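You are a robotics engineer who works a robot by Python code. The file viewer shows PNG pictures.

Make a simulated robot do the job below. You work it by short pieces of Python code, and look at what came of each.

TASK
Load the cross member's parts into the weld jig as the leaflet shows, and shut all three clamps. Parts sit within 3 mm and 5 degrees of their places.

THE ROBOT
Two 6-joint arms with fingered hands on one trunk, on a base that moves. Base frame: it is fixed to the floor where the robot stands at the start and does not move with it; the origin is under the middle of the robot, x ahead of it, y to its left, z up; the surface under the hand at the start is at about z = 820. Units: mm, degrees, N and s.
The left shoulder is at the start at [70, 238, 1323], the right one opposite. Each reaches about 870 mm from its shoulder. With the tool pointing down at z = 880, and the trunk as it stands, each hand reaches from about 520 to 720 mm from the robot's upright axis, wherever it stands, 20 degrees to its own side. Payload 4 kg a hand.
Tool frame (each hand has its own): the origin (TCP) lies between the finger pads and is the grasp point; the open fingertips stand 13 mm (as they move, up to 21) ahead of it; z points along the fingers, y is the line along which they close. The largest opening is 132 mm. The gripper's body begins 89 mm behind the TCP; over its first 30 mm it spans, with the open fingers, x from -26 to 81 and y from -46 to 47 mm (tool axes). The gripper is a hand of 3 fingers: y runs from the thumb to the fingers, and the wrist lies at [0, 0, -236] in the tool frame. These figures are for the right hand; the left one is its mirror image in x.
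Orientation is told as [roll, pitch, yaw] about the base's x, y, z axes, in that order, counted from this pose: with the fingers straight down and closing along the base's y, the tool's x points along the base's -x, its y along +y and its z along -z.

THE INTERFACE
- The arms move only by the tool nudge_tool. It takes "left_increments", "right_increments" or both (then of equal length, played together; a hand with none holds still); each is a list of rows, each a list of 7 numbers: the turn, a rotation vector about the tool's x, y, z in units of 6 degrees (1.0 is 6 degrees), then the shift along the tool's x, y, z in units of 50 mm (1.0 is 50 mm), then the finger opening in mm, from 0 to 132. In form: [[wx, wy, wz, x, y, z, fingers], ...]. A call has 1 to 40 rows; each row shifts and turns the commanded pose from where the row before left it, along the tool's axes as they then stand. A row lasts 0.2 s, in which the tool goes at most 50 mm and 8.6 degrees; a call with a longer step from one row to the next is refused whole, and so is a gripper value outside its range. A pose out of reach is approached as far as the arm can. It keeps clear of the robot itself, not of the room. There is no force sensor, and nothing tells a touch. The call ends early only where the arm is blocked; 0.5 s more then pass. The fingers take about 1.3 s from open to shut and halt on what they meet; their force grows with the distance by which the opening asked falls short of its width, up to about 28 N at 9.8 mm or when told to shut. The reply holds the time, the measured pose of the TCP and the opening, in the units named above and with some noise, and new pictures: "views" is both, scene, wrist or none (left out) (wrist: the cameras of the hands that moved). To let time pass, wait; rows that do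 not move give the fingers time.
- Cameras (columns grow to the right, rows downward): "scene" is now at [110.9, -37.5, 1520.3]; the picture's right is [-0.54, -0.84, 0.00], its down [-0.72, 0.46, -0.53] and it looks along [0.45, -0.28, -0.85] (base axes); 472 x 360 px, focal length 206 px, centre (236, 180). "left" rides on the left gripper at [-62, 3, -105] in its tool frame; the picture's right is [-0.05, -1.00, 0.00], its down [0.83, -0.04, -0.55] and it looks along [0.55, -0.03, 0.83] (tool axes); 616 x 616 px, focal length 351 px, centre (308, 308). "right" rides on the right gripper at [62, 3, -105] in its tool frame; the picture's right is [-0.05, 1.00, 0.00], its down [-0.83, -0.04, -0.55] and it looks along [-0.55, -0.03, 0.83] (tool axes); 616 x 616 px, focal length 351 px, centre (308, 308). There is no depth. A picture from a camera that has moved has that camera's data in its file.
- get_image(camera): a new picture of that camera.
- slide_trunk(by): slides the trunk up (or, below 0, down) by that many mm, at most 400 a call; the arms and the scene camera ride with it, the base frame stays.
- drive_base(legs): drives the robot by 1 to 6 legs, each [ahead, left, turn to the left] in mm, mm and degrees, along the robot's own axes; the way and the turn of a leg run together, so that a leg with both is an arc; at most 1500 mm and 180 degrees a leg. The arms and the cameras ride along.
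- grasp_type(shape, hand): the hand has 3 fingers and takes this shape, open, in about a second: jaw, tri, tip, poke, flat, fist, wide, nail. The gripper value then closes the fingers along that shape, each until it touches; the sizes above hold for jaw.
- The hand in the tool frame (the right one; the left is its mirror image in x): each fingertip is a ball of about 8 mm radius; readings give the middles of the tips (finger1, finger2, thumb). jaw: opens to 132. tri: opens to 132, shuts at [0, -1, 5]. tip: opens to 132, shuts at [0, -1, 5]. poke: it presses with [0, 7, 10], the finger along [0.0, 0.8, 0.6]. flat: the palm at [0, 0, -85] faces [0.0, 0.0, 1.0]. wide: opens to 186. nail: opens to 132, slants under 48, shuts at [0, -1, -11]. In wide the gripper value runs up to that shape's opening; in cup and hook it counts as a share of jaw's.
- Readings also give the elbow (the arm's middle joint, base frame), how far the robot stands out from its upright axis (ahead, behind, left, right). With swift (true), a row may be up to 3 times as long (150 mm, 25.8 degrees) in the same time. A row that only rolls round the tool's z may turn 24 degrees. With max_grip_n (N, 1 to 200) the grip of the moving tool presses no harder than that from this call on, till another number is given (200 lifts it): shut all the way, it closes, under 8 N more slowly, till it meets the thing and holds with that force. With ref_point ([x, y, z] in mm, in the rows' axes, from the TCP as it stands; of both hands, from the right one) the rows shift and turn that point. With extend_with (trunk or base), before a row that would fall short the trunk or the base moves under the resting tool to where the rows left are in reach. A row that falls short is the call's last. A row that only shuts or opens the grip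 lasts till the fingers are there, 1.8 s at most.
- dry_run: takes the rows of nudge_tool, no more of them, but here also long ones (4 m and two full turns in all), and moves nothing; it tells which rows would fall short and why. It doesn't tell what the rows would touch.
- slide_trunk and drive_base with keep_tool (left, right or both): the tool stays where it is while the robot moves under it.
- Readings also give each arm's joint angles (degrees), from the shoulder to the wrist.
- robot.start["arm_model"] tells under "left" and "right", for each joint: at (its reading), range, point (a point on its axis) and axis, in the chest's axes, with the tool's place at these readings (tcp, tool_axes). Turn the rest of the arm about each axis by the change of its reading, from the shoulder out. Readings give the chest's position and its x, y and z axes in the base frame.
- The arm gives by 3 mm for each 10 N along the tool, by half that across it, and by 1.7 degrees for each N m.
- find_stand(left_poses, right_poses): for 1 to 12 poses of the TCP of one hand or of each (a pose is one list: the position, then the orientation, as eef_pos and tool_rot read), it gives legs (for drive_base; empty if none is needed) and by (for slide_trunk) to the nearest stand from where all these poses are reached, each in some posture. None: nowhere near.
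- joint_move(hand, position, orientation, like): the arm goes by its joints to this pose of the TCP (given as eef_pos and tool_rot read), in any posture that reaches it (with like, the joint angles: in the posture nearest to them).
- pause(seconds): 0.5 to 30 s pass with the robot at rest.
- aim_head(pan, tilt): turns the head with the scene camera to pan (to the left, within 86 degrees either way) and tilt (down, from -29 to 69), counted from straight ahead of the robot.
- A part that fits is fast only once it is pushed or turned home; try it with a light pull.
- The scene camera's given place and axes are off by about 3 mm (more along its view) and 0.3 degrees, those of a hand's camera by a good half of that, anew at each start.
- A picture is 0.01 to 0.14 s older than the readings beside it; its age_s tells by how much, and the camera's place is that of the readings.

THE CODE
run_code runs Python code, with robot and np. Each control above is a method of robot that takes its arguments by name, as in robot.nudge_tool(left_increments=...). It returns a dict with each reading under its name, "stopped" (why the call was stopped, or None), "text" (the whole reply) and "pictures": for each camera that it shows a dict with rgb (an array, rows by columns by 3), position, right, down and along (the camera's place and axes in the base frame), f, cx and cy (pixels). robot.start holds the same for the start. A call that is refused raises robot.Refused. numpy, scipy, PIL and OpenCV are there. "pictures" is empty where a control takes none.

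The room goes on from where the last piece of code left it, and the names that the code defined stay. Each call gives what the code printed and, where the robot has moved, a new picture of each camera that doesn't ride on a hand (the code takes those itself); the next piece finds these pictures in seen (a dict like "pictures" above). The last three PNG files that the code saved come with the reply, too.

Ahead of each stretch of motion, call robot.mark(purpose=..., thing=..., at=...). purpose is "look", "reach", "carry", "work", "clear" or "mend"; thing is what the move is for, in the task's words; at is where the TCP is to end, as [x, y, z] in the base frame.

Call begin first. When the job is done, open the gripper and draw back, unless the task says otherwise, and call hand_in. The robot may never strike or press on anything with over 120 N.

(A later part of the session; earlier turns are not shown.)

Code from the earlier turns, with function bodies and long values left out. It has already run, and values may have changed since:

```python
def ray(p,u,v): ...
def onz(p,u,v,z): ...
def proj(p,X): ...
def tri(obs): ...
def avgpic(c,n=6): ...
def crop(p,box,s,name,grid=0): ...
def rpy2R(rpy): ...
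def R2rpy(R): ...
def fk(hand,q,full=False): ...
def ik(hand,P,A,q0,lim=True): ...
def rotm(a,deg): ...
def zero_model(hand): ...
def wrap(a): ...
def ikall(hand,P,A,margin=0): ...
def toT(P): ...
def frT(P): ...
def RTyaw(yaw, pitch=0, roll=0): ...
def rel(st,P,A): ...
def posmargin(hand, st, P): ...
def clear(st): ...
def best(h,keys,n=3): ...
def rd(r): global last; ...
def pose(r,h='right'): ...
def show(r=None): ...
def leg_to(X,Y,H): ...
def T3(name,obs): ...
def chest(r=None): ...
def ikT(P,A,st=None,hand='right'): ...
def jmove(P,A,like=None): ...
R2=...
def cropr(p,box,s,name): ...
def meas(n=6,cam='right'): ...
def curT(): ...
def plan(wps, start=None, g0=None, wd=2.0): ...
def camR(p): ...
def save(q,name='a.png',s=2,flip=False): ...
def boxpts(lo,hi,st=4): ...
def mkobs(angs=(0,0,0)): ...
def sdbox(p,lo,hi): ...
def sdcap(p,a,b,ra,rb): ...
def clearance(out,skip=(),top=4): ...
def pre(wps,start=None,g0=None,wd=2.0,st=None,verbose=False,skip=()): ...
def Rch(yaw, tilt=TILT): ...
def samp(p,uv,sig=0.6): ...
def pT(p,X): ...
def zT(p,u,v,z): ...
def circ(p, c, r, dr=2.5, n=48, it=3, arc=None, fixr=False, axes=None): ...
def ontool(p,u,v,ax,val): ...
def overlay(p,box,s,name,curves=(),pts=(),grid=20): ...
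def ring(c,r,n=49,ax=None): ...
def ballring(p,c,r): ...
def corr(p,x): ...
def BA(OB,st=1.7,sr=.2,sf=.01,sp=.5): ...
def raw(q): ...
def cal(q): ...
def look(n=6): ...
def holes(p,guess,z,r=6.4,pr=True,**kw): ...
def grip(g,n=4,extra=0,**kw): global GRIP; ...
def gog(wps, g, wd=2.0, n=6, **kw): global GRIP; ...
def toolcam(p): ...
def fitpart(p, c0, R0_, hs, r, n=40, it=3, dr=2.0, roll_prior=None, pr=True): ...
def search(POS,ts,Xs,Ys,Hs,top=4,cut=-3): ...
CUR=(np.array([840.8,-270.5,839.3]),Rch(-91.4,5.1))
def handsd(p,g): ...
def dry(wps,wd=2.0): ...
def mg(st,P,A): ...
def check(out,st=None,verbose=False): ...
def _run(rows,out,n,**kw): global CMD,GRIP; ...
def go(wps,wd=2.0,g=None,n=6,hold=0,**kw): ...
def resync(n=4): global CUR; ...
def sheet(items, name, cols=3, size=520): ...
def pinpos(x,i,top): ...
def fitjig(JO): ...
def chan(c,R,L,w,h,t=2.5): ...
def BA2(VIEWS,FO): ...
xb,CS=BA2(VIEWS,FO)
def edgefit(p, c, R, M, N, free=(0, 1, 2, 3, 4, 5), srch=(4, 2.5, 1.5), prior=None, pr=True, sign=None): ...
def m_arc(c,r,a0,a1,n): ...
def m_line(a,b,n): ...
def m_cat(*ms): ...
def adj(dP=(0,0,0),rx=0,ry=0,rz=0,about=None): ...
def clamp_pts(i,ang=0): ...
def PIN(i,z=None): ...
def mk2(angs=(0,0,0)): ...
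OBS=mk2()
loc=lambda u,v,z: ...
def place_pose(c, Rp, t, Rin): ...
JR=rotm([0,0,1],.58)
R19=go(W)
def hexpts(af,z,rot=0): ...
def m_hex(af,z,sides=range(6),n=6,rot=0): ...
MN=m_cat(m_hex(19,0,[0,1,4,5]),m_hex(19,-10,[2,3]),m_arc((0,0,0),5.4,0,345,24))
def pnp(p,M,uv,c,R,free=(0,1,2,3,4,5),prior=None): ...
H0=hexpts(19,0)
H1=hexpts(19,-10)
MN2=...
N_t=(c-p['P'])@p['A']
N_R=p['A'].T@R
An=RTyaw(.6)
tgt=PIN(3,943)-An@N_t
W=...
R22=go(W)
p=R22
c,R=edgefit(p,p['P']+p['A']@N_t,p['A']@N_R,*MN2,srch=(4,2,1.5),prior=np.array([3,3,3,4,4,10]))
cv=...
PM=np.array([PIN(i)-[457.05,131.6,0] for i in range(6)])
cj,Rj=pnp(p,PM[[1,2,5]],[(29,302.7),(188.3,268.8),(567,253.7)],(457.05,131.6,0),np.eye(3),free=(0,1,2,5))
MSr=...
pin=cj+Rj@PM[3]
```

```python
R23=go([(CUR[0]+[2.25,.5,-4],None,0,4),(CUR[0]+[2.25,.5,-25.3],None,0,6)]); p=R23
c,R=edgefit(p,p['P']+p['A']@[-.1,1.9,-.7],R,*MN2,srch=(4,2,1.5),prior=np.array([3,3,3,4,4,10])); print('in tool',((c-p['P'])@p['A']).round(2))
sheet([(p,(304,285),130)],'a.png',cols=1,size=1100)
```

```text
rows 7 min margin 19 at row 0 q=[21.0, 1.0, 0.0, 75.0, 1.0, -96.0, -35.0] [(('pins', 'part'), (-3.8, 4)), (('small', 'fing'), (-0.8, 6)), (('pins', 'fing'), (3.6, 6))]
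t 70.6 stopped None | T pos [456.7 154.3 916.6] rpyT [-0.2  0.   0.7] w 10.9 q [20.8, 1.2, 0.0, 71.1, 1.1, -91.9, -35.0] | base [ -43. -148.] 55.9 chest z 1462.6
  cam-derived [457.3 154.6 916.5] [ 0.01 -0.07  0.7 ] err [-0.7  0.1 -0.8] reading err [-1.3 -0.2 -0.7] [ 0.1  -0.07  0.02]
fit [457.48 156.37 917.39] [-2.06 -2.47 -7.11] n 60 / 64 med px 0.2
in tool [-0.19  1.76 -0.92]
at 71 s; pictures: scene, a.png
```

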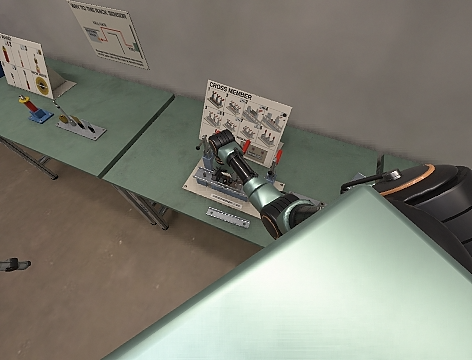

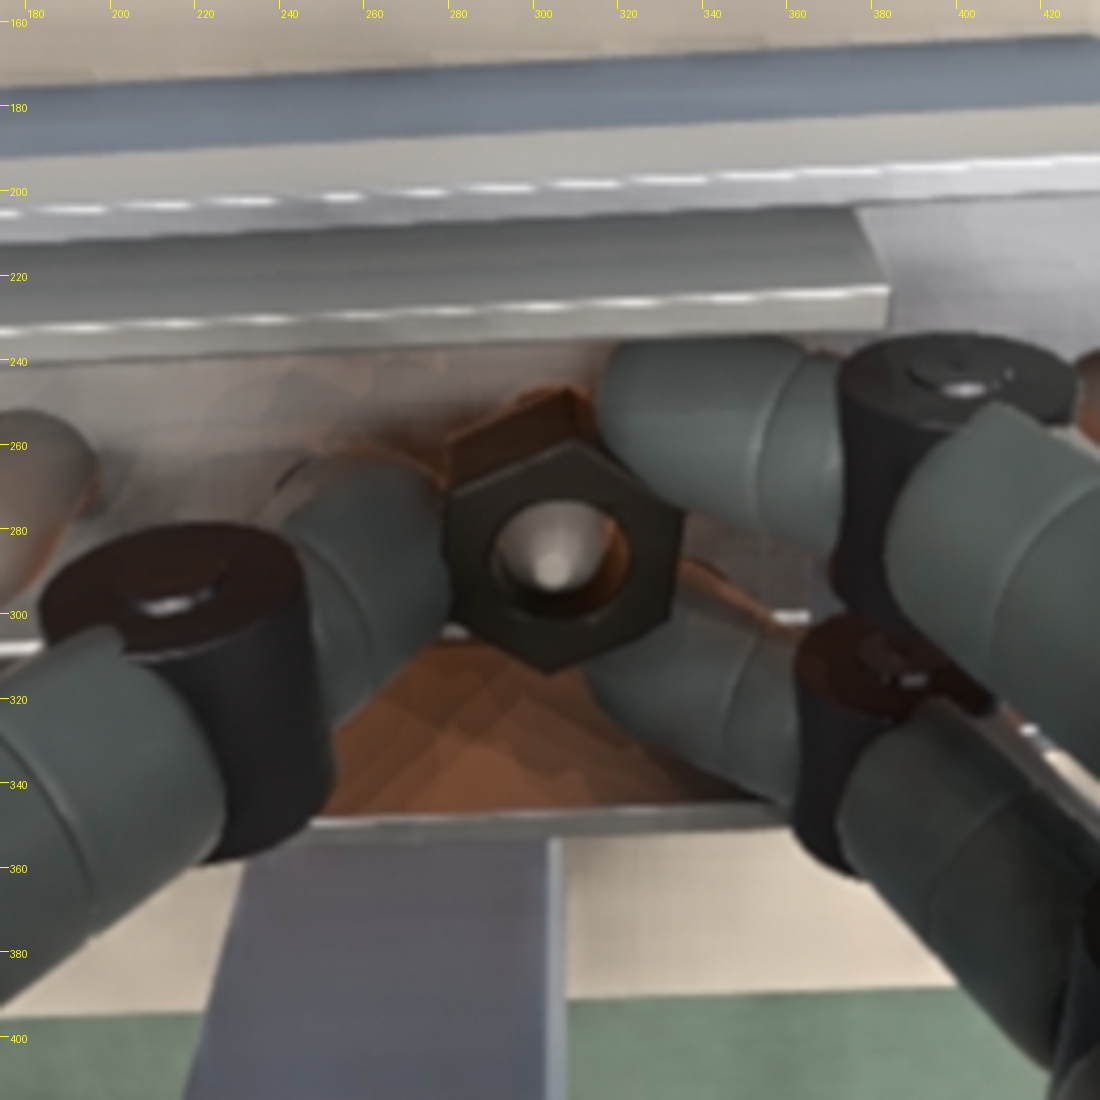

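```python
robot.mark(purpose='clear',thing='first nut',at=frT(CUR[0]+[0,0,30]).tolist())
R24=_run([[0,0,0,0,0,0,24]],None,6); p=R24; HELD=None
cs,Rs=edgefit(p,(457.6,131.6,897.5),JR,*MSr,srch=(4,2,1.5),free=(0,1,2,5))
sheet([(p,(304,275),90,[cs+Rs@[0,24,10]+H@R.T for H in (H0,H1)]),(p,(304,275),90)],'a.png',cols=2,size=780)
```

```text
t 72.1 stopped None | T pos [456.2 155.3 916.6] rpyT [-0.2  0.   0.8] w 23.6 q [20.8, 1.2, 0.0, 71.1, 1.1, -91.9, -35.0] | base [ -43. -148.] 55.9 chest z 1461.9
fit [458.07 131.39 897.26] [0.  0.  0.4] n 59 / 67 med px 0.26
at 72 s; pictures: scene, a.png
```

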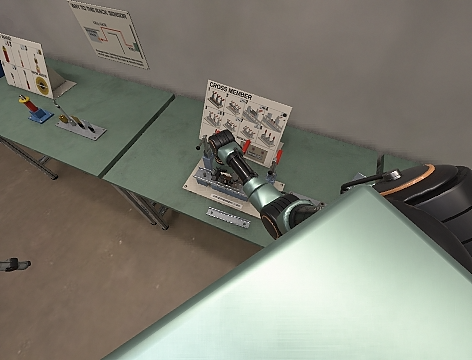

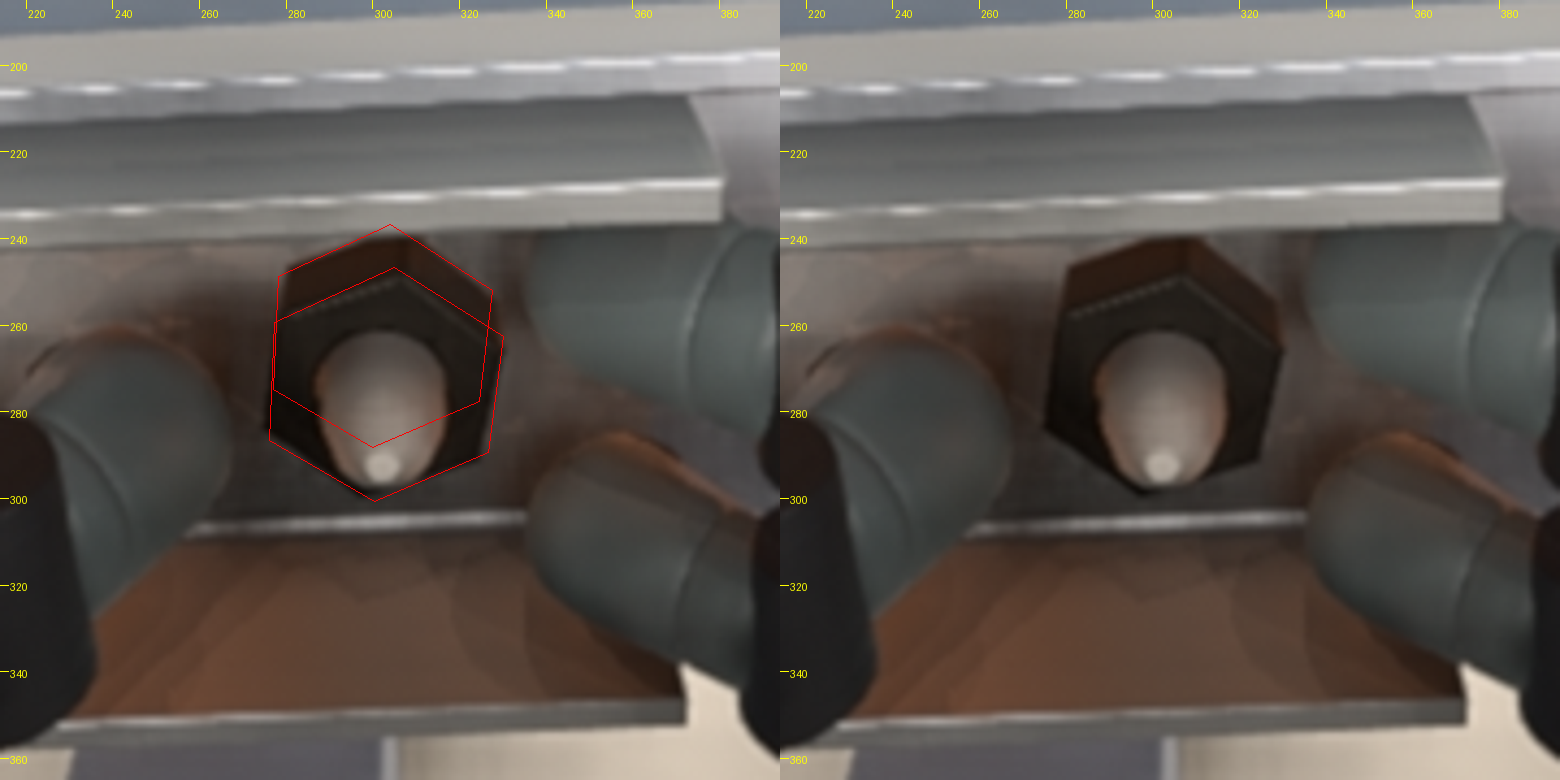

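```python
p=R24
MN3=m_cat(m_hex(19,0,[0,1,4,5]),m_hex(19,-10,[2,3]),m_hex(19,0,[2,3]))
cn,Rn=edgefit(p,cs+Rs@[0,24,10],rotm([0,0,1],-12),*MN3,srch=(3,2,1.5),free=(0,1,2,5)); print('in tool',((cn-p['P'])@p['A']).round(2),p['tips'].tolist(),p['P'],'rel. to floor',(cn-cs)@Rs)
# leaflet icon of the nut, rectified
q=CS['R2']; cropr(R2,(455,350,530,400),14,'a.png')
```

```text
fit [458.55 155.09 906.23] [  0.     0.   -12.63] n 43 / 48 med px 0.13
in tool [-1.4   0.05 10.59] [[12.9, 19.5, 5.2], [-11.5, 19.8, 5.4], [-0.2, -21.2, 3.9]] [457.14347786 155.06295422 916.82437106] rel. to floor [ 0.65234185 23.69573094  8.97133667]
at 72 s; pictures: a.png
```

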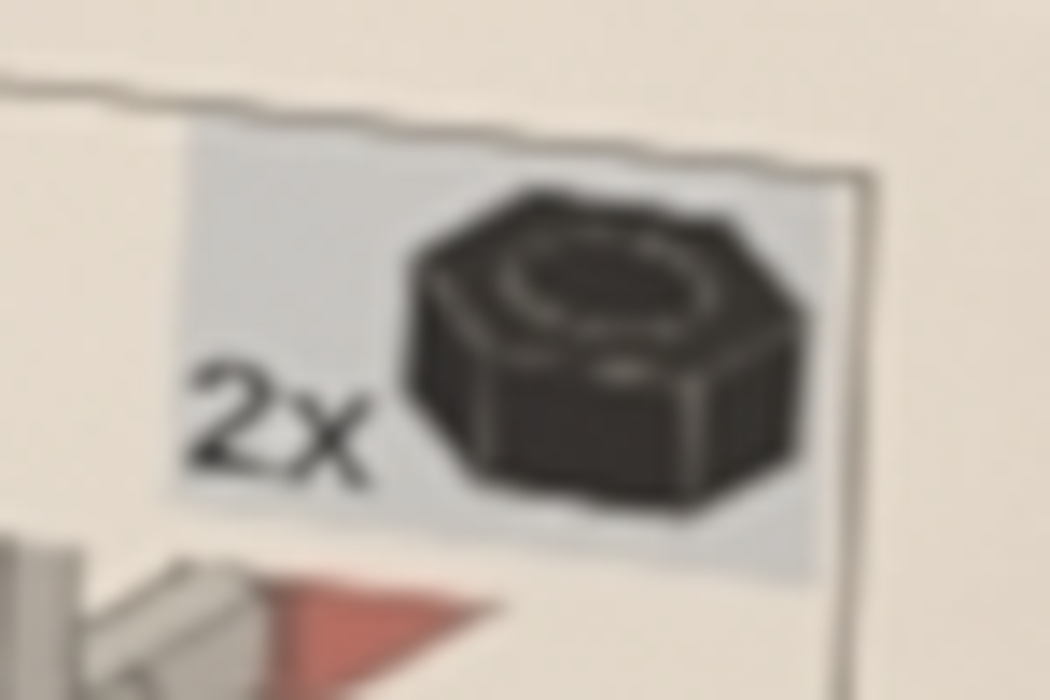

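```python
robot.mark(purpose='work',thing='first nut',at=frT(CUR[0]+[2,4.7,-5.5]).tolist())
P0,A0=CUR
Pa=P0+[0,2,-5.3]; Pb=P0+[0,4.7,-5.3]; D=rotm([0,0,1],3.3); ctr=Pb+[0,19.6,0]; Pc=ctr+D@(Pb-ctr)+[.8,0,0]
R25=go([(Pa,A0,24,4),(Pb,A0,24,2.5),(Pc,D@A0,24,3)],wd=1); p=R25
cn2,Rn2=edgefit(p,cn,rotm([0,0,1],-4),*MN3,srch=(5,3,2,1.5),free=(0,1,2,5)); print('in tool',((cn2-p['P'])@p['A']).round(2),p['tips'].tolist())
sheet([(p,(304,275),90,[cn2+H@Rn2.T for H in (H0,H1)]),(p,(304,275),90)],'a.png',cols=2,size=780)
```

```text
rows 7 min margin 20 at row 3 q=[22.0, 1.0, 0.0, 68.0, 1.0, -90.0, -36.0] [(('small', 'fing'), (0.1, 0)), (('pins', 'fing'), (1.9, 6)), (('clampM', 'wrist'), (19.8, 6))]
t 74.0 stopped None | T pos [458.5 160.  911.3] rpyT [0.  0.2 4.1] w 23.7 q [22.1, 1.2, 0.0, 68.3, 1.3, -90.3, -38.4] | base [ -43. -148.] 55.9 chest z 1461.9
  cam-derived [458.7 160.  911.2] [0.03 0.22 4.06] err [-0.4  0.2 -0.4] reading err [-0.6  0.2 -0.2] [0.22 0.26 0.15]
fit [457.26 156.4  906.33] [ 0.    0.   -5.68] n 43 / 48 med px 0.22
in tool [ 1.64 -3.52  4.84] [[12.9, 19.5, 5.2], [-11.5, 19.8, 5.4], [-0.2, -21.2, 3.9]]
at 74 s; pictures: scene, a.png
```

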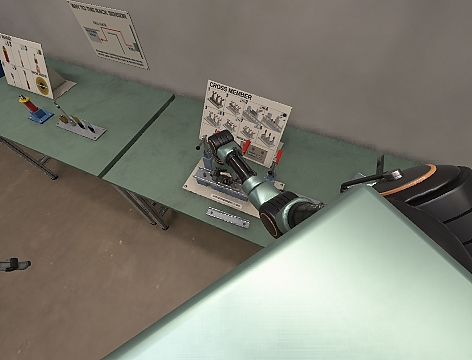

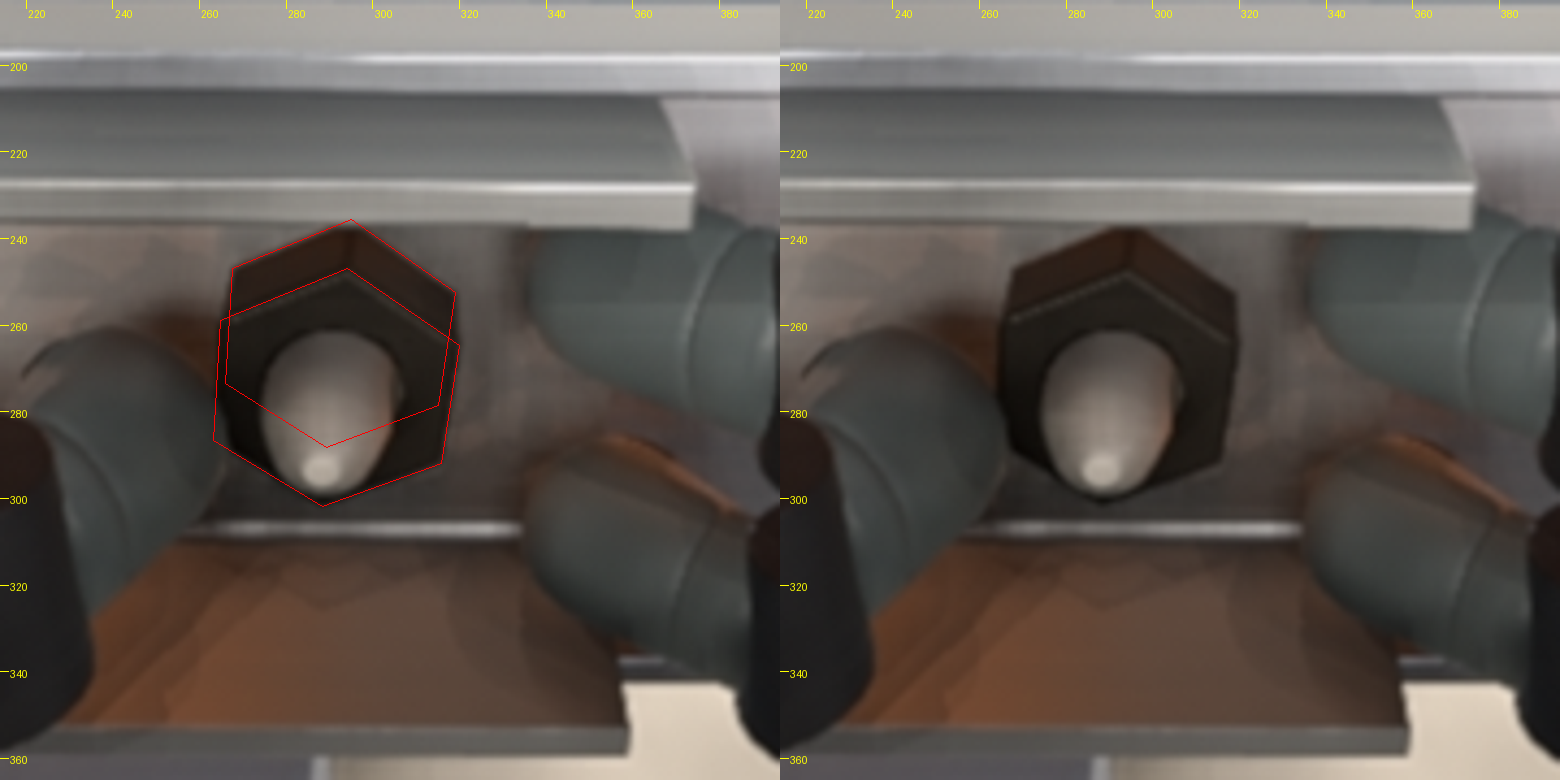

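```python
P0,A0=CUR; D=rotm([0,0,1],2.1); ctr=P0+A0@[0,19.6,0]; Pc=ctr+D@(P0-ctr)+[.1,.4,0]
R26=go([(Pc,D@A0,24,3)],wd=1); p=R26
cn2,Rn2=edgefit(p,cn2,rotm([0,0,1],0),*MN3,srch=(5,3,2,1.5),free=(0,1,2,5)); print('in tool',((cn2-p['P'])@p['A']).round(2),p['tips'].tolist())
sheet([(p,(304,275),90,[cn2+H@Rn2.T for H in (H0,H1)]),(p,(304,275),90)],'a.png',cols=2,size=780)
```

```text
rows 3 min margin 20 at row 0 q=[23.0, 1.0, 0.0, 68.0, 1.0, -90.0, -39.0] [(('small', 'fing'), (0.8, 0)), (('pins', 'fing'), (0.9, 2)), (('clampM', 'palm'), (17.9, 2))]
t 75.0 stopped None | T pos [460.2 160.1 910.8] rpyT [0.  0.4 6.1] w 23.1 q [22.4, 1.3, 0.0, 68.0, 1.4, -90.4, -40.5] | base [ -43. -148.] 55.9 chest z 1462.4
  cam-derived [460.  158.7 912.3] [-0.05  0.26  6.14] err [ 0.3 -1.6  0.9] reading err [ 0.6 -0.3 -0.6] [-0.01  0.13  0.01]
fit [457.09 154.8  907.5 ] [ 0.    0.   -5.11] n 42 / 48 med px 0.12
in tool [ 3.27 -3.58  4.78] [[12.9, 19.5, 5.2], [-11.8, 19.1, 5.2], [-0.2, -21.2, 3.9]]
at 75 s; pictures: scene, a.png
```

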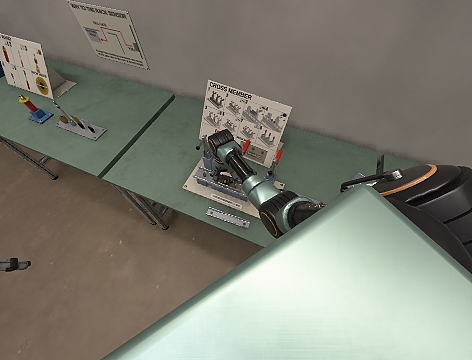

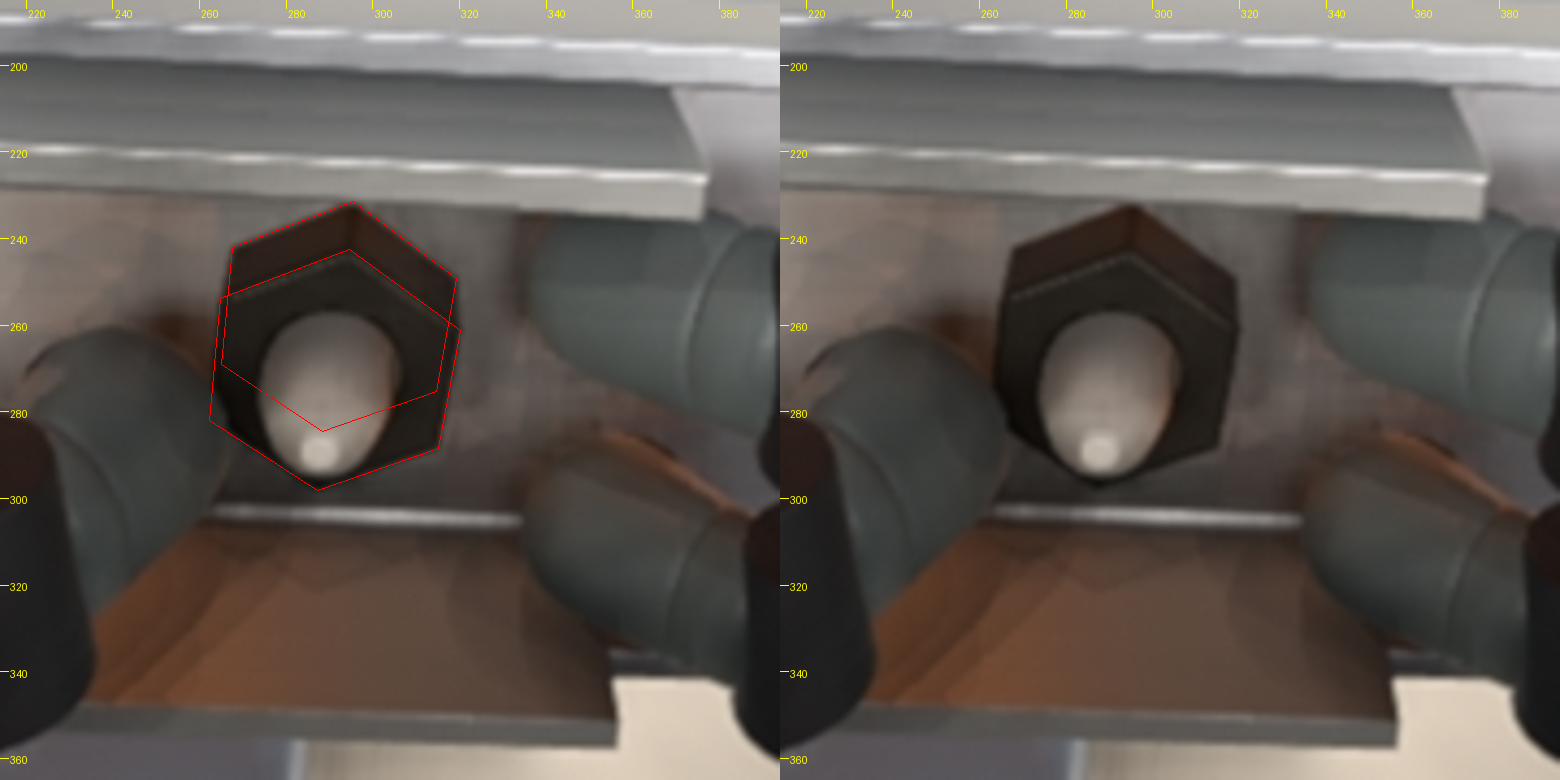

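```python
R27=go([(CUR[0]+[0,.8,0],None,24,3)],wd=1); p=R27
cn2,Rn2=edgefit(p,cn2,rotm([0,0,1],0),*MN3,srch=(5,3,2,1.5),free=(0,1,2,5)); print('in tool',((cn2-p['P'])@p['A']).round(2),p['tips'].tolist())
sheet([(p,(304,275),90,[cn2+H@Rn2.T for H in (H0,H1)]),(p,(304,275),90)],'a.png',cols=2,size=780)
```

```text
rows 2 min margin 20 at row 1 q=[23.0, 1.0, 0.0, 67.0, 1.0, -90.0, -40.0] [(('small', 'fing'), (0.7, 0)), (('pins', 'fing'), (0.8, 1)), (('clampM', 'palm'), (17.3, 1))]
t 75.4 stopped None | T pos [460.2 160.1 910.8] rpyT [0.  0.4 6.1] w 23.1 q [22.4, 1.3, 0.0, 67.9, 1.4, -90.4, -40.5] | base [ -43. -148.] 55.9 chest z 1462.4
  cam-derived [459.9 158.8 912.2] [-0.05  0.3   6.13] err [ 0.  -1.9  0.7] reading err [ 0.4 -0.7 -0.7] [-0.02  0.03  0.01]
fit [456.97 154.85 907.47] [ 0.    0.   -5.22] n 42 / 48 med px 0.13
in tool [ 3.32 -3.65  4.73] [[12.9, 19.5, 5.2], [-11.8, 19.1, 5.2], [-0.2, -21.2, 3.9]]
at 75 s; pictures: scene, a.png
```

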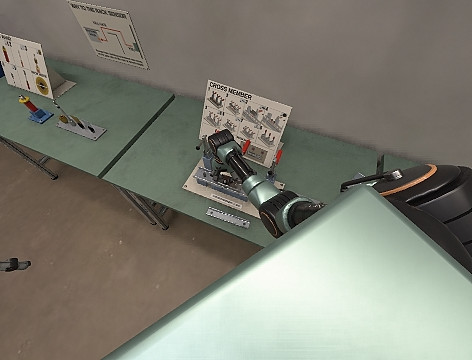

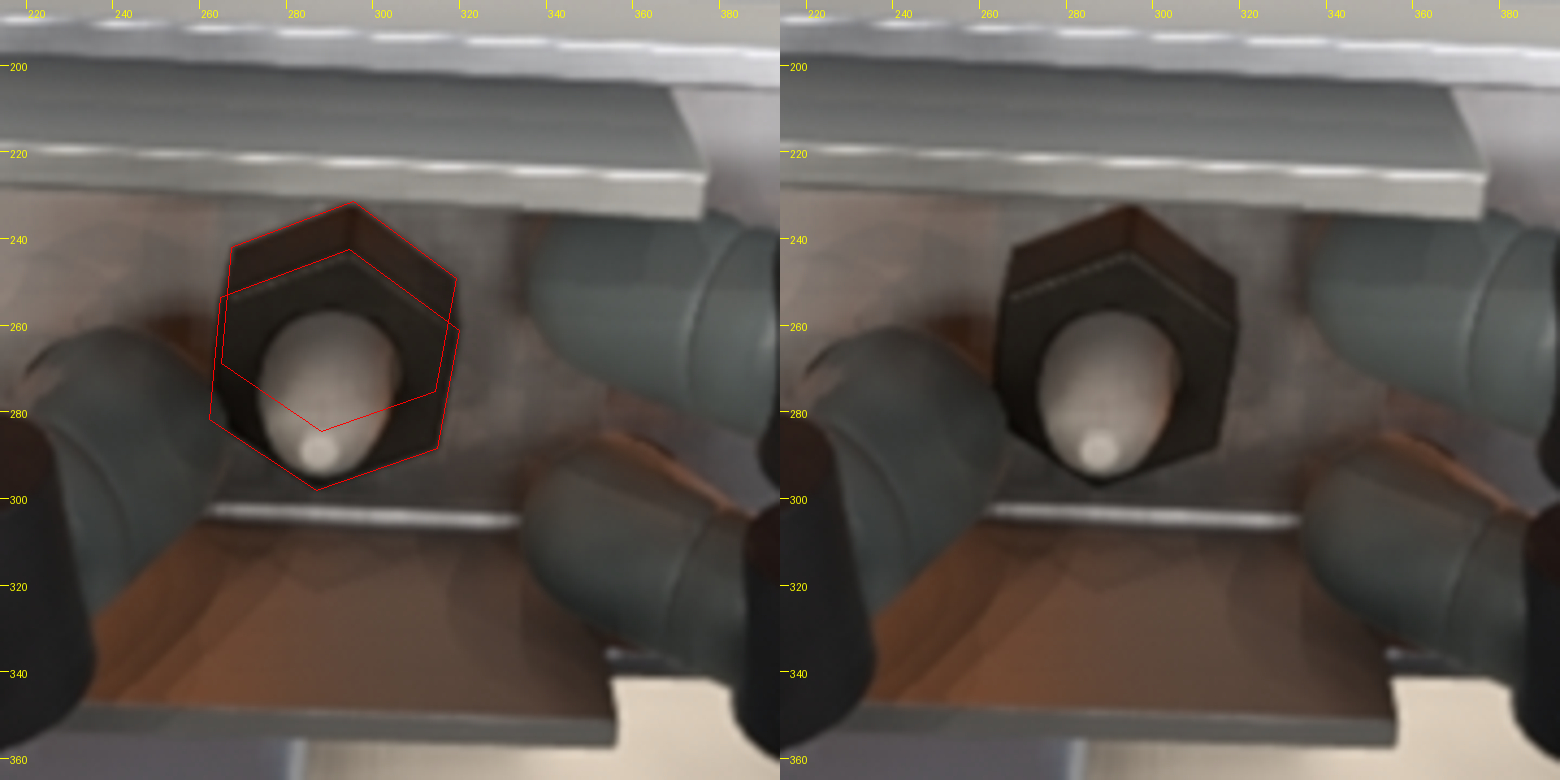

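```python
keep=CUR; p=look(); CUR=keep; print(p['P'],R2rpy(p['A']))
cn2,Rn2=edgefit(p,cn2,rotm([0,0,1],-3),*MN3,srch=(3,2,1.5),free=(0,1,2,5)); print('in tool',((cn2-p['P'])@p['A']).round(2))
cs2,Rs2=edgefit(p,cs+(cn2-cn),JR,*MSr,srch=(4,2,1.5),free=(0,1,2,5))
save(p)
```

```text
[459.90172212 158.83775005 912.18255082] [-0.05398354  0.29748059  6.1348034 ]
fit [456.97 154.85 907.49] [ 0.    0.   -5.16] n 42 / 48 med px 0.12
in tool [ 3.32 -3.65  4.72]
fit [456.32 130.45 898.75] [0.   0.   0.51] n 60 / 67 med px 0.44
at 75 s; pictures: a.png
```

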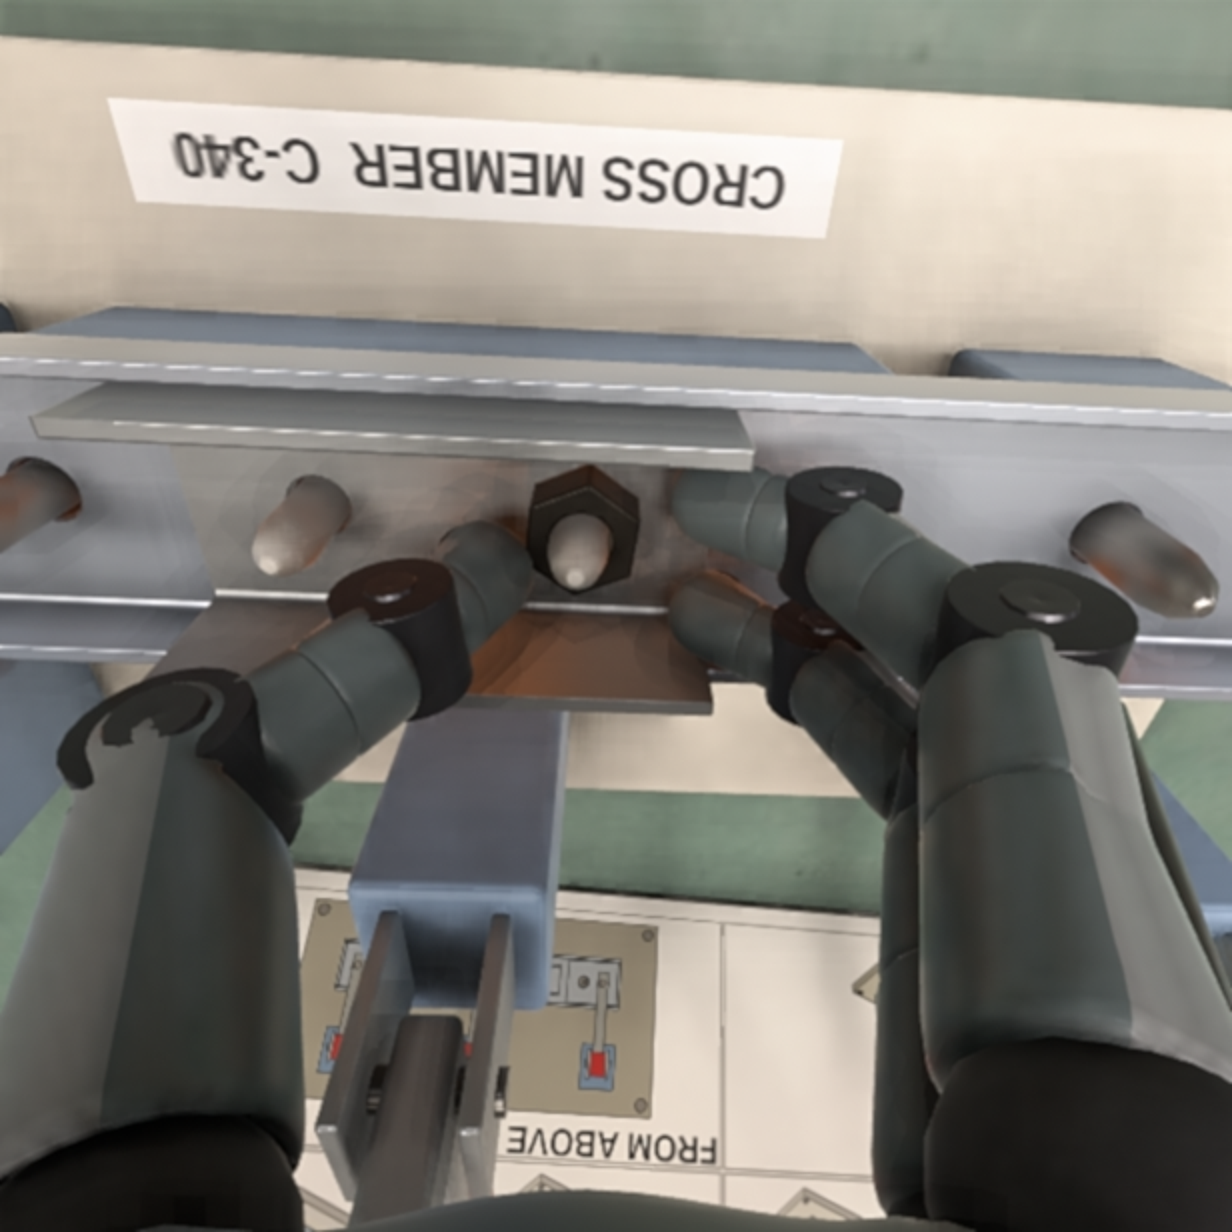

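```python
P0,A0=CUR; D=rotm([0,0,1],1.6); Pb=P0+[0,-.6,0]; ctr=Pb+A0@[0,19.6,0]; Pc=ctr+D@(Pb-ctr)
r1,o1=plan([(Pb,A0,20.5,3)],g0=20.5,wd=0.0); r2,o2=plan([(Pc,D@A0,20.5,3)],start=o1[-1][:2],g0=20.5,wd=1)
R28=_run(r1+[[0,0,0,0,0,0,20.5]]+r2+[[0,0,0,0,0,0,20.5]],o2,6); p=R28
cn2,Rn2=edgefit(p,cn2,rotm([0,0,1],0),*MN3,srch=(6,4,2,1.5),free=(0,1,2,5)); print('in tool',((cn2-p['P'])@p['A']).round(2),p['tips'].tolist())
sheet([(p,(304,275),90,[cn2+H@Rn2.T for H in (H0,H1)]),(p,(304,275),90)],'a.png',cols=2,size=780)
```

```text
t 77.0 stopped None | T pos [460.5 160.2 911.1] rpyT [-0.1  0.2  7.8] w 21.0 q [22.4, 1.2, 0.0, 68.0, 1.1, -90.4, -42.1] | base [ -43. -148.] 55.9 chest z 1462.4
  cam-derived [462.1 159.6 912. ] [-0.1   0.18  7.82] err [ 1.6 -0.   0.5] reading err [ 0.   0.6 -0.4] [-0.05 -0.15  0.1 ]
fit [458.65 155.45 907.28] [0.   0.   0.89] n 42 / 48 med px 0.21
in tool [ 3.94 -3.63  4.72] [[11.0, 18.2, 5.0], [-12.0, 17.1, 5.3], [-0.6, -20.1, 3.7]]
at 77 s; pictures: scene, a.png
```

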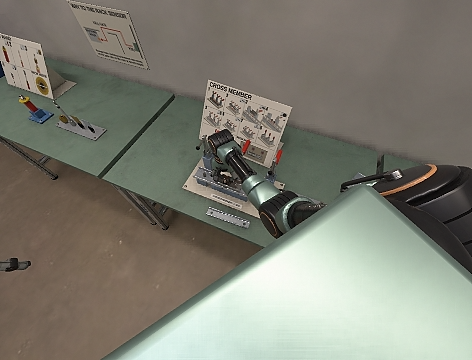

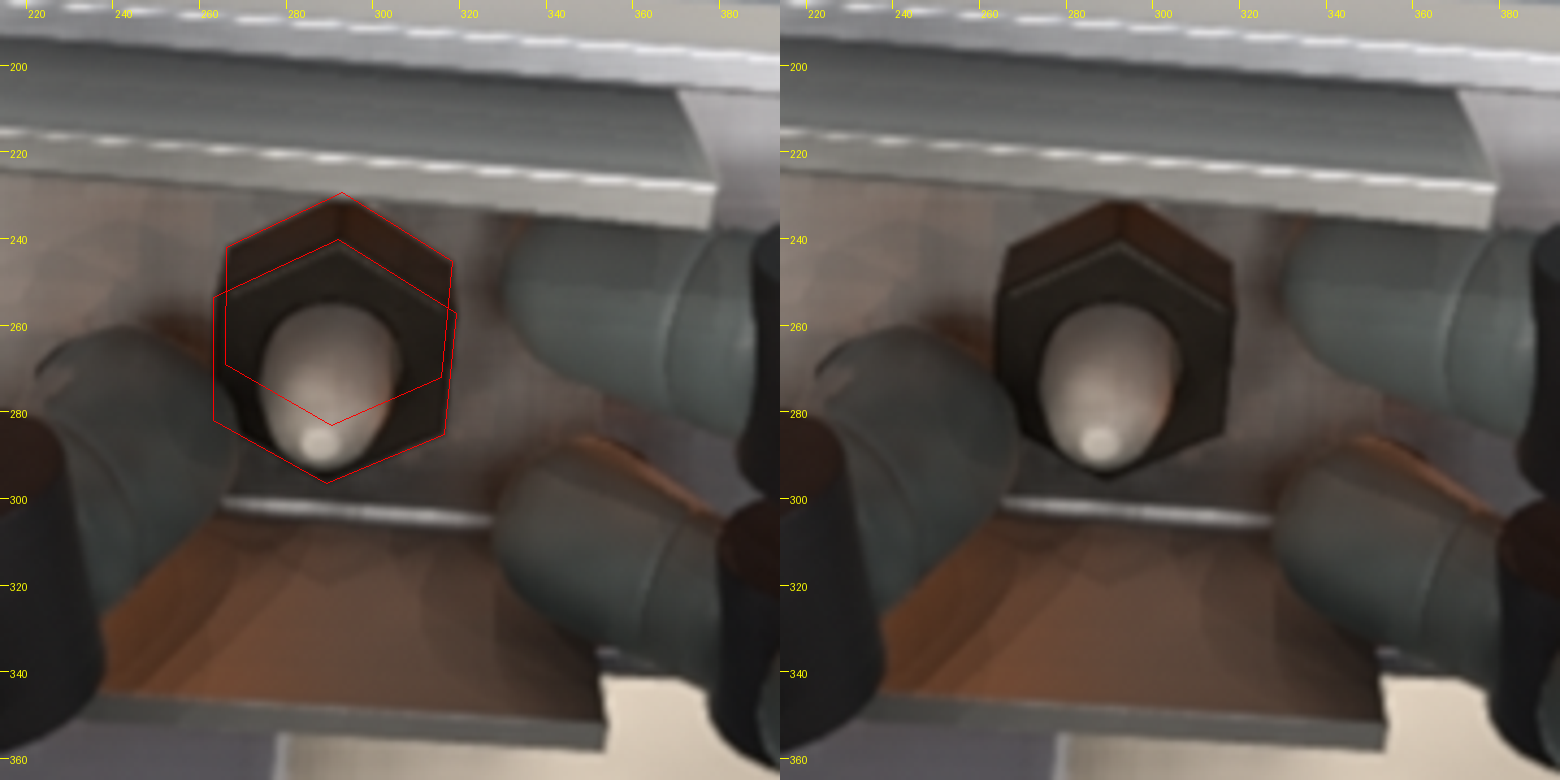

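```python
OBS['rack']=np.vstack([ring((540.8,y,z),10.5,25) for y in (-252.8,-302.8) for z in np.arange(840,873,4)])
robot.mark(purpose='reach',thing='second nut',at=frT([540.6,-202.8,849]).tolist())
P0,A0=CUR; A2=RTyaw(59.5)
W=[(P0+A0@[0,-3,0]+[0,0,.5],None,21,3),(P0+A0@[0,-3,0]+[0,0,36],None,21,14),((420,110,955),RTyaw(10),24),((420,-75,952),RTyaw(35),30),((500,-175,915),RTyaw(55),32),((540.6,-202.8,875),A2,32)]
R29=go(W); save(R29)
```

```text
rows 17 min margin 12 at row 7 q=[1.0, 8.0, 0.0, 103.0, 9.0, -103.0, -51.0] [(('small', 'fing'), (-0.7, 2)), (('pins', 'fing'), (3.0, 0)), (('clampR', 'palm'), (14.6, 8))]
t 81.2 stopped None | T pos [ 542.  -201.   873.7] rpyT [ 0.1 -0.2 59.4] w 31.3 q [-26.6, 51.7, 0.0, 89.3, 52.1, -62.8, -94.0] | base [ -43. -148.] 55.9 chest z 1462.8
  cam-derived [ 543.1 -201.6  876.5] [ 0.16 -0.18 59.37] err [2.5 1.2 1.5] reading err [ 1.4  1.8 -1.3] [ 0.24  0.05 -0.13]
at 81 s; pictures: scene, a.png
```

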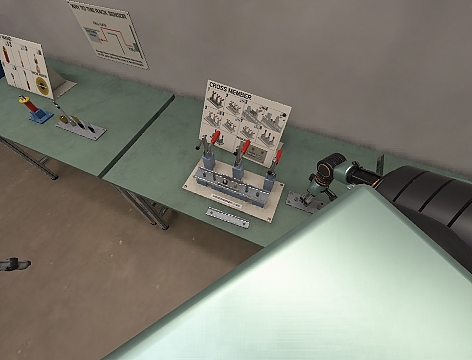

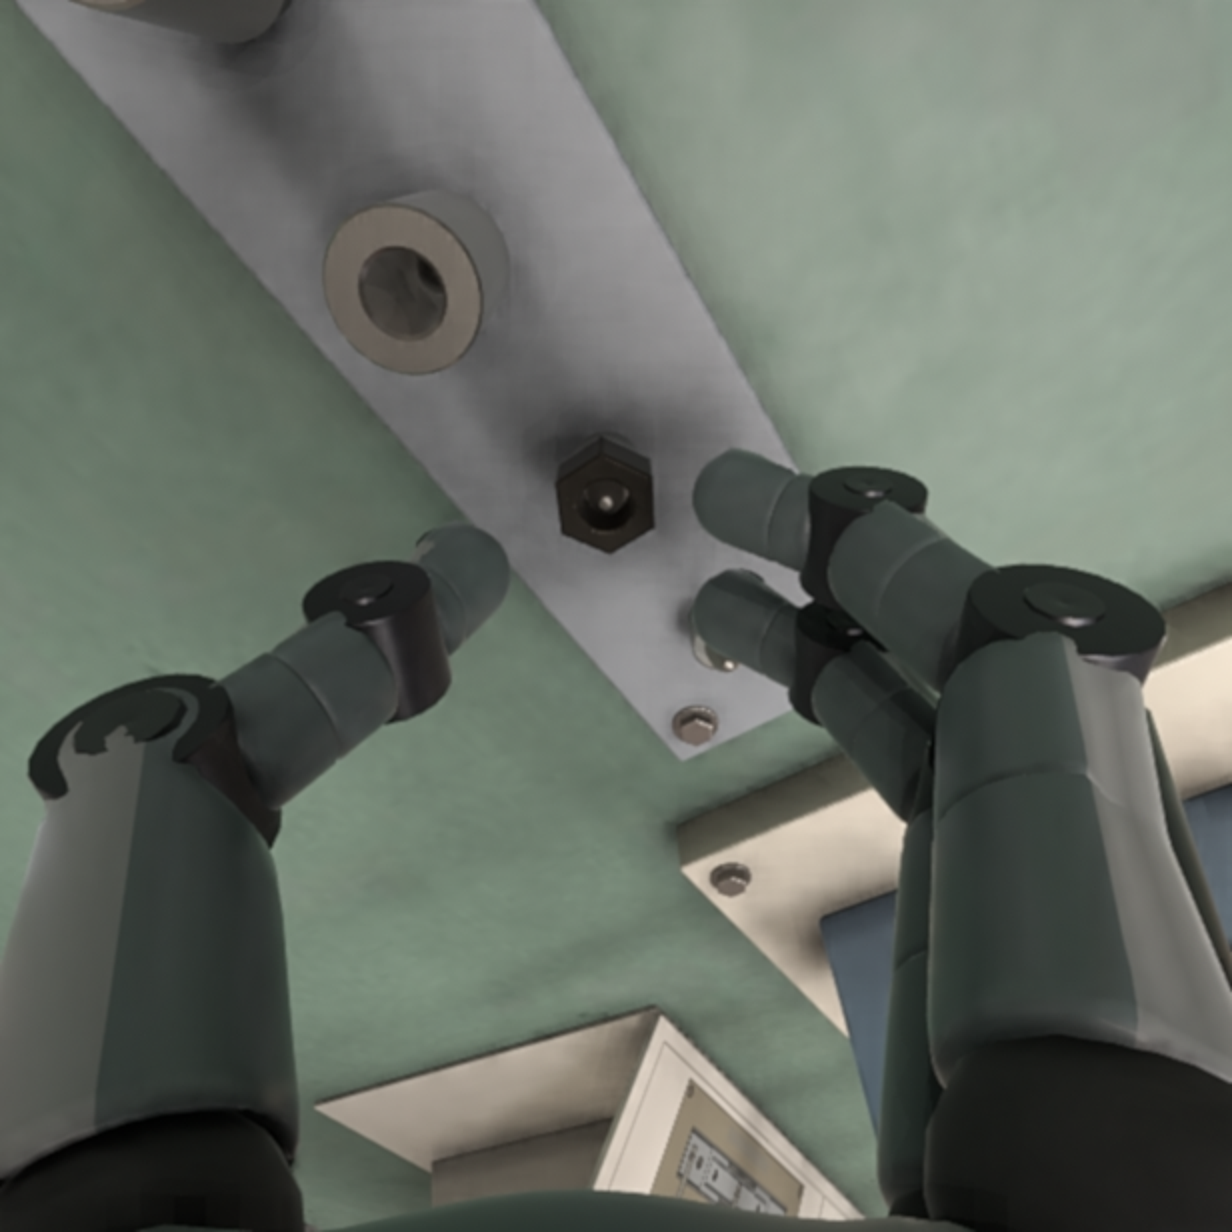

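```python
p=R29
c,R=edgefit(p,p['P']+p['A']@[0,1,26],rotm([0,0,1],60.6),*MN,srch=(5,3,2,1.5),free=(0,1,2,5)); t=(c-p['P'])@p['A']; print('in tool',t.round(2))
b,rb,e=circ(p,zT(p,201.5,143,873),10.5,dr=1.5); print('bush',b,rb,circ(p,b,5.5,dr=1.5)[:2],'nut-bush',np.linalg.norm((b-c)[:2]))
c19,_=edgefit(R19,(540.85,-152.8,850.5),np.eye(3),*MN,srch=(2,1.5),free=(0,1,2,5)); print('first nut was',((c19-R19['P'])@R19['A']).round(2))
sheet([(p,(303,248),40,[c+H@R.T for H in (H0,H1)])],'a.png',cols=1,size=800)
```

```text
fit [ 542.58 -201.7   851.32] [ 0.    0.   60.65] n 56 / 60 med px 0.24
in tool [ 0.47  0.3  25.14]
bush [ 542.71327192 -252.94896864  873.        ] 10.892467449800074 (array([ 542.52750801, -253.0003156 ,  873.        ]), np.float64(6.169296750044574)) nut-bush 51.25377221813961
fit [ 541.62 -152.9   849.21] [0.   0.   0.48] n 60 / 60 med px 0.24
first nut was [-0.85  0.81 25.89]
at 81 s; pictures: a.png
```

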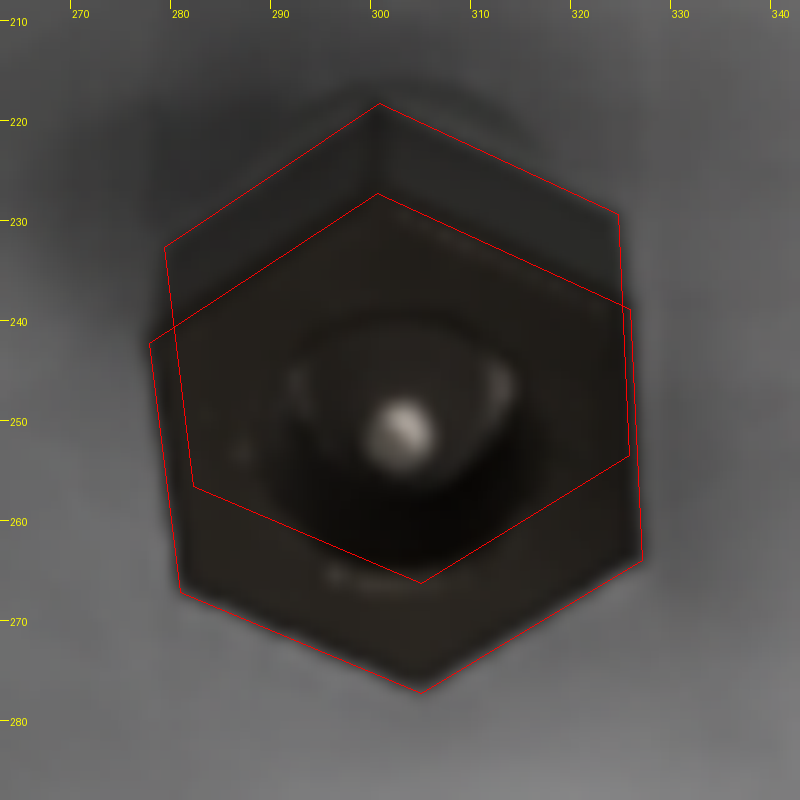

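```python
R30=go([(CUR[0]+CUR[1]@[1.45,-1.0,8],None,30,10),(CUR[0]+CUR[1]@[1.45,-1.0,25.7],None,28,10)],g=0,max_grip_n=8); p=R30; print(p['tips'].tolist())
c,R=edgefit(p,p['P']+p['A']@[-.8,1.3,-.6],R,*MN2,srch=(5,3,2,1.5),free=(0,1,2,5)); print('in tool',((c-p['P'])@p['A']).round(2),R2rpy(p['A']))
sheet([(p,(304,285),70,[(c+H@R.T,(0,255,255)) for H in (H0,H1)])],'a.png',cols=1,size=900)
```

```text
rows 5 min margin 40 at row 0 q=[-26.0, 51.0, 0.0, 88.0, 52.0, -63.0, -95.0] [(('rack', 'fing'), (23.1, 4)), (('rack', 'palm'), (62.4, 4)), (('rack', 'cam'), (67.2, 4))]
t 83.9 stopped None | T pos [ 541.2 -203.1  849.3] rpyT [ 0.1 -0.1 59.4] w 12.2 q [-23.5, 46.8, 0.0, 84.1, 49.0, -62.3, -98.2] | base [ -43. -148.] 55.9 chest z 1462.8
  cam-derived [ 541.3 -204.4  848. ] [ 0.15 -0.11 59.37] err [-0.3 -0.6 -1.3] reading err [-0.4  0.7 -0. ] [ 0.01  0.06 -0.05]
[[12.2, 13.3, 4.6], [-11.6, 13.2, 5.8], [-0.4, -15.1, 2.9]]
fit [ 540.93 -201.82  849.62] [ 0.    0.   62.46] n 57 / 64 med px 0.34
in tool [-2.01  1.63 -1.59] [ 0.1473418  -0.10519817 59.37383554]
at 84 s; pictures: scene, a.png
```

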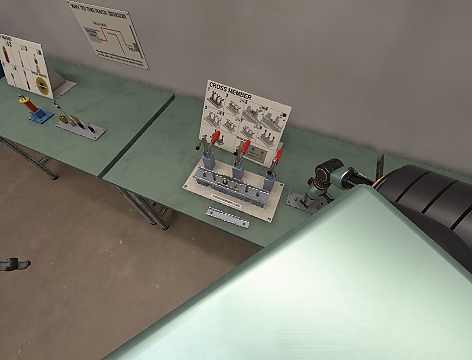

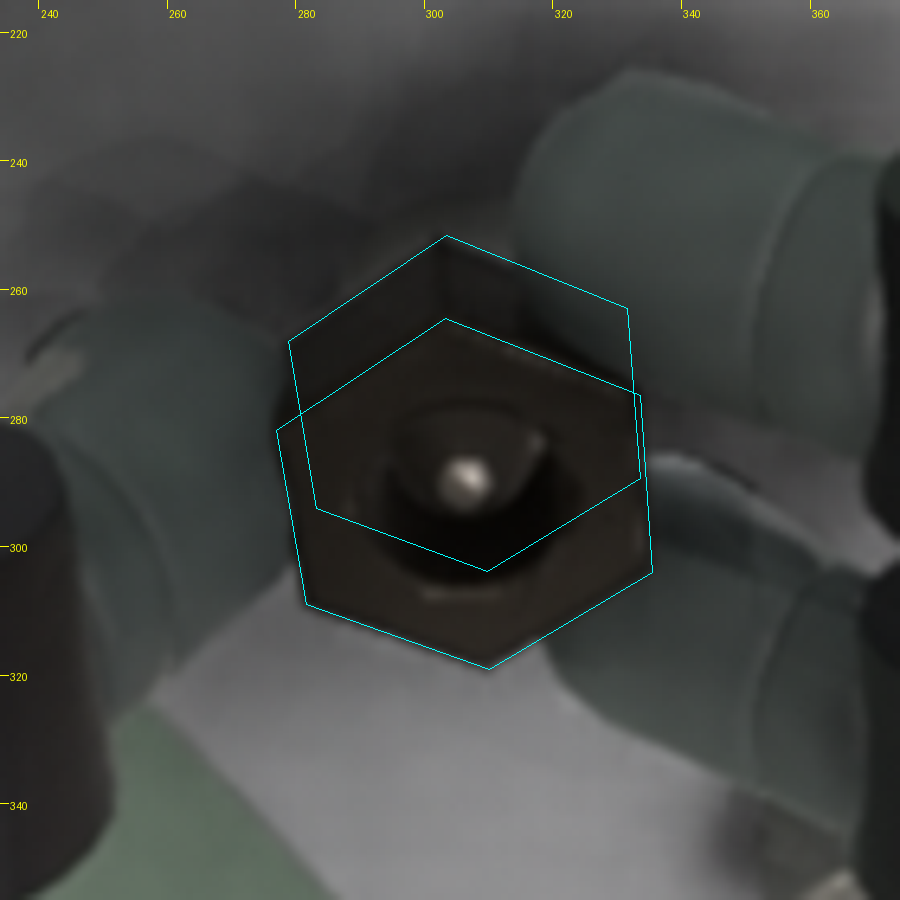

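```python
N_t=(c-p['P'])@p['A']; N_R=p['A'].T@R; HELD=(N_t,N_R,((-11,-11,-10),(11,11,0)),13)
An=RTyaw(-1.5)
tgt=PIN(2,944)-An@N_t; print(tgt)
robot.mark(purpose='carry',thing='second nut',at=frT(tgt-[0,0,26]).tolist())
W=[(CUR[0]+[0,0,18],None,0,8),(CUR[0]+[0,0,45],RTyaw(55),0,25),((480,-160,925),RTyaw(40),0),((420,-75,952),RTyaw(20),0),((418,75,955),An,0),(tgt+[-8,-3,8],An,0,25),(tgt,An,0,10)]
R31=go(W); p=R31; print(p['tips'].tolist()); save(p)
c,R=edgefit(p,p['P']+p['A']@N_t,p['A']@N_R,*MN2,srch=(5,3,2,1.5),prior=np.array([3,3,3,4,4,10])); print('in tool',((c-p['P'])@p['A']).round(2))
cv=[(ring(PIN(i),1.7),(0,255,255)) for i in range(6)]+[(c+H@R.T,(255,0,0)) for H in (H0,H1)]+[ring(c-R[:,2]*h,5.4,ax=(R[:,0],R[:,1])) for h in (0,10)]
sheet([(p,pT(p,PIN(0)),24,cv),(p,pT(p,PIN(1)),24,cv),(p,pT(p,PIN(4)),24,cv),(p,(307,275),48,cv),(p,(307,275),48)],'b.png')
```

```text
[455.24454991 106.0256122  942.40871815]
rows 17 min margin 12 at row 11 q=[-1.0, 9.0, 0.0, 104.0, 10.0, -103.0, -36.0] [(('small', 'fing'), (7.5, 16)), (('small', 'part'), (13.8, 16)), (('pins', 'part'), (14.3, 16))]
t 87.6 stopped None | T pos [452.1 106.3 942. ] rpyT [ 0.1 -0.1 -1.2] w 9.5 q [12.6, 5.1, 0.0, 86.8, 5.0, -99.1, -32.9] | base [ -43. -148.] 55.9 chest z 1462.8
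  cam-derived [453.3 105.4 943.2] [-0.02 -0.17 -1.33] err [-2.  -0.7  0.8] reading err [-3.2  0.3 -0.4] [-0.02 -0.17  0.17]
[[12.2, 13.3, 4.6], [-11.6, 13.2, 5.8], [-0.3, -14.5, 3.3]]
fit [455.46 106.75 943.95] [-2.09 -1.42  1.94] n 59 / 64 med px 0.16
in tool [-2.16  1.44 -0.78]
at 88 s; pictures: scene, a.png, b.png
```

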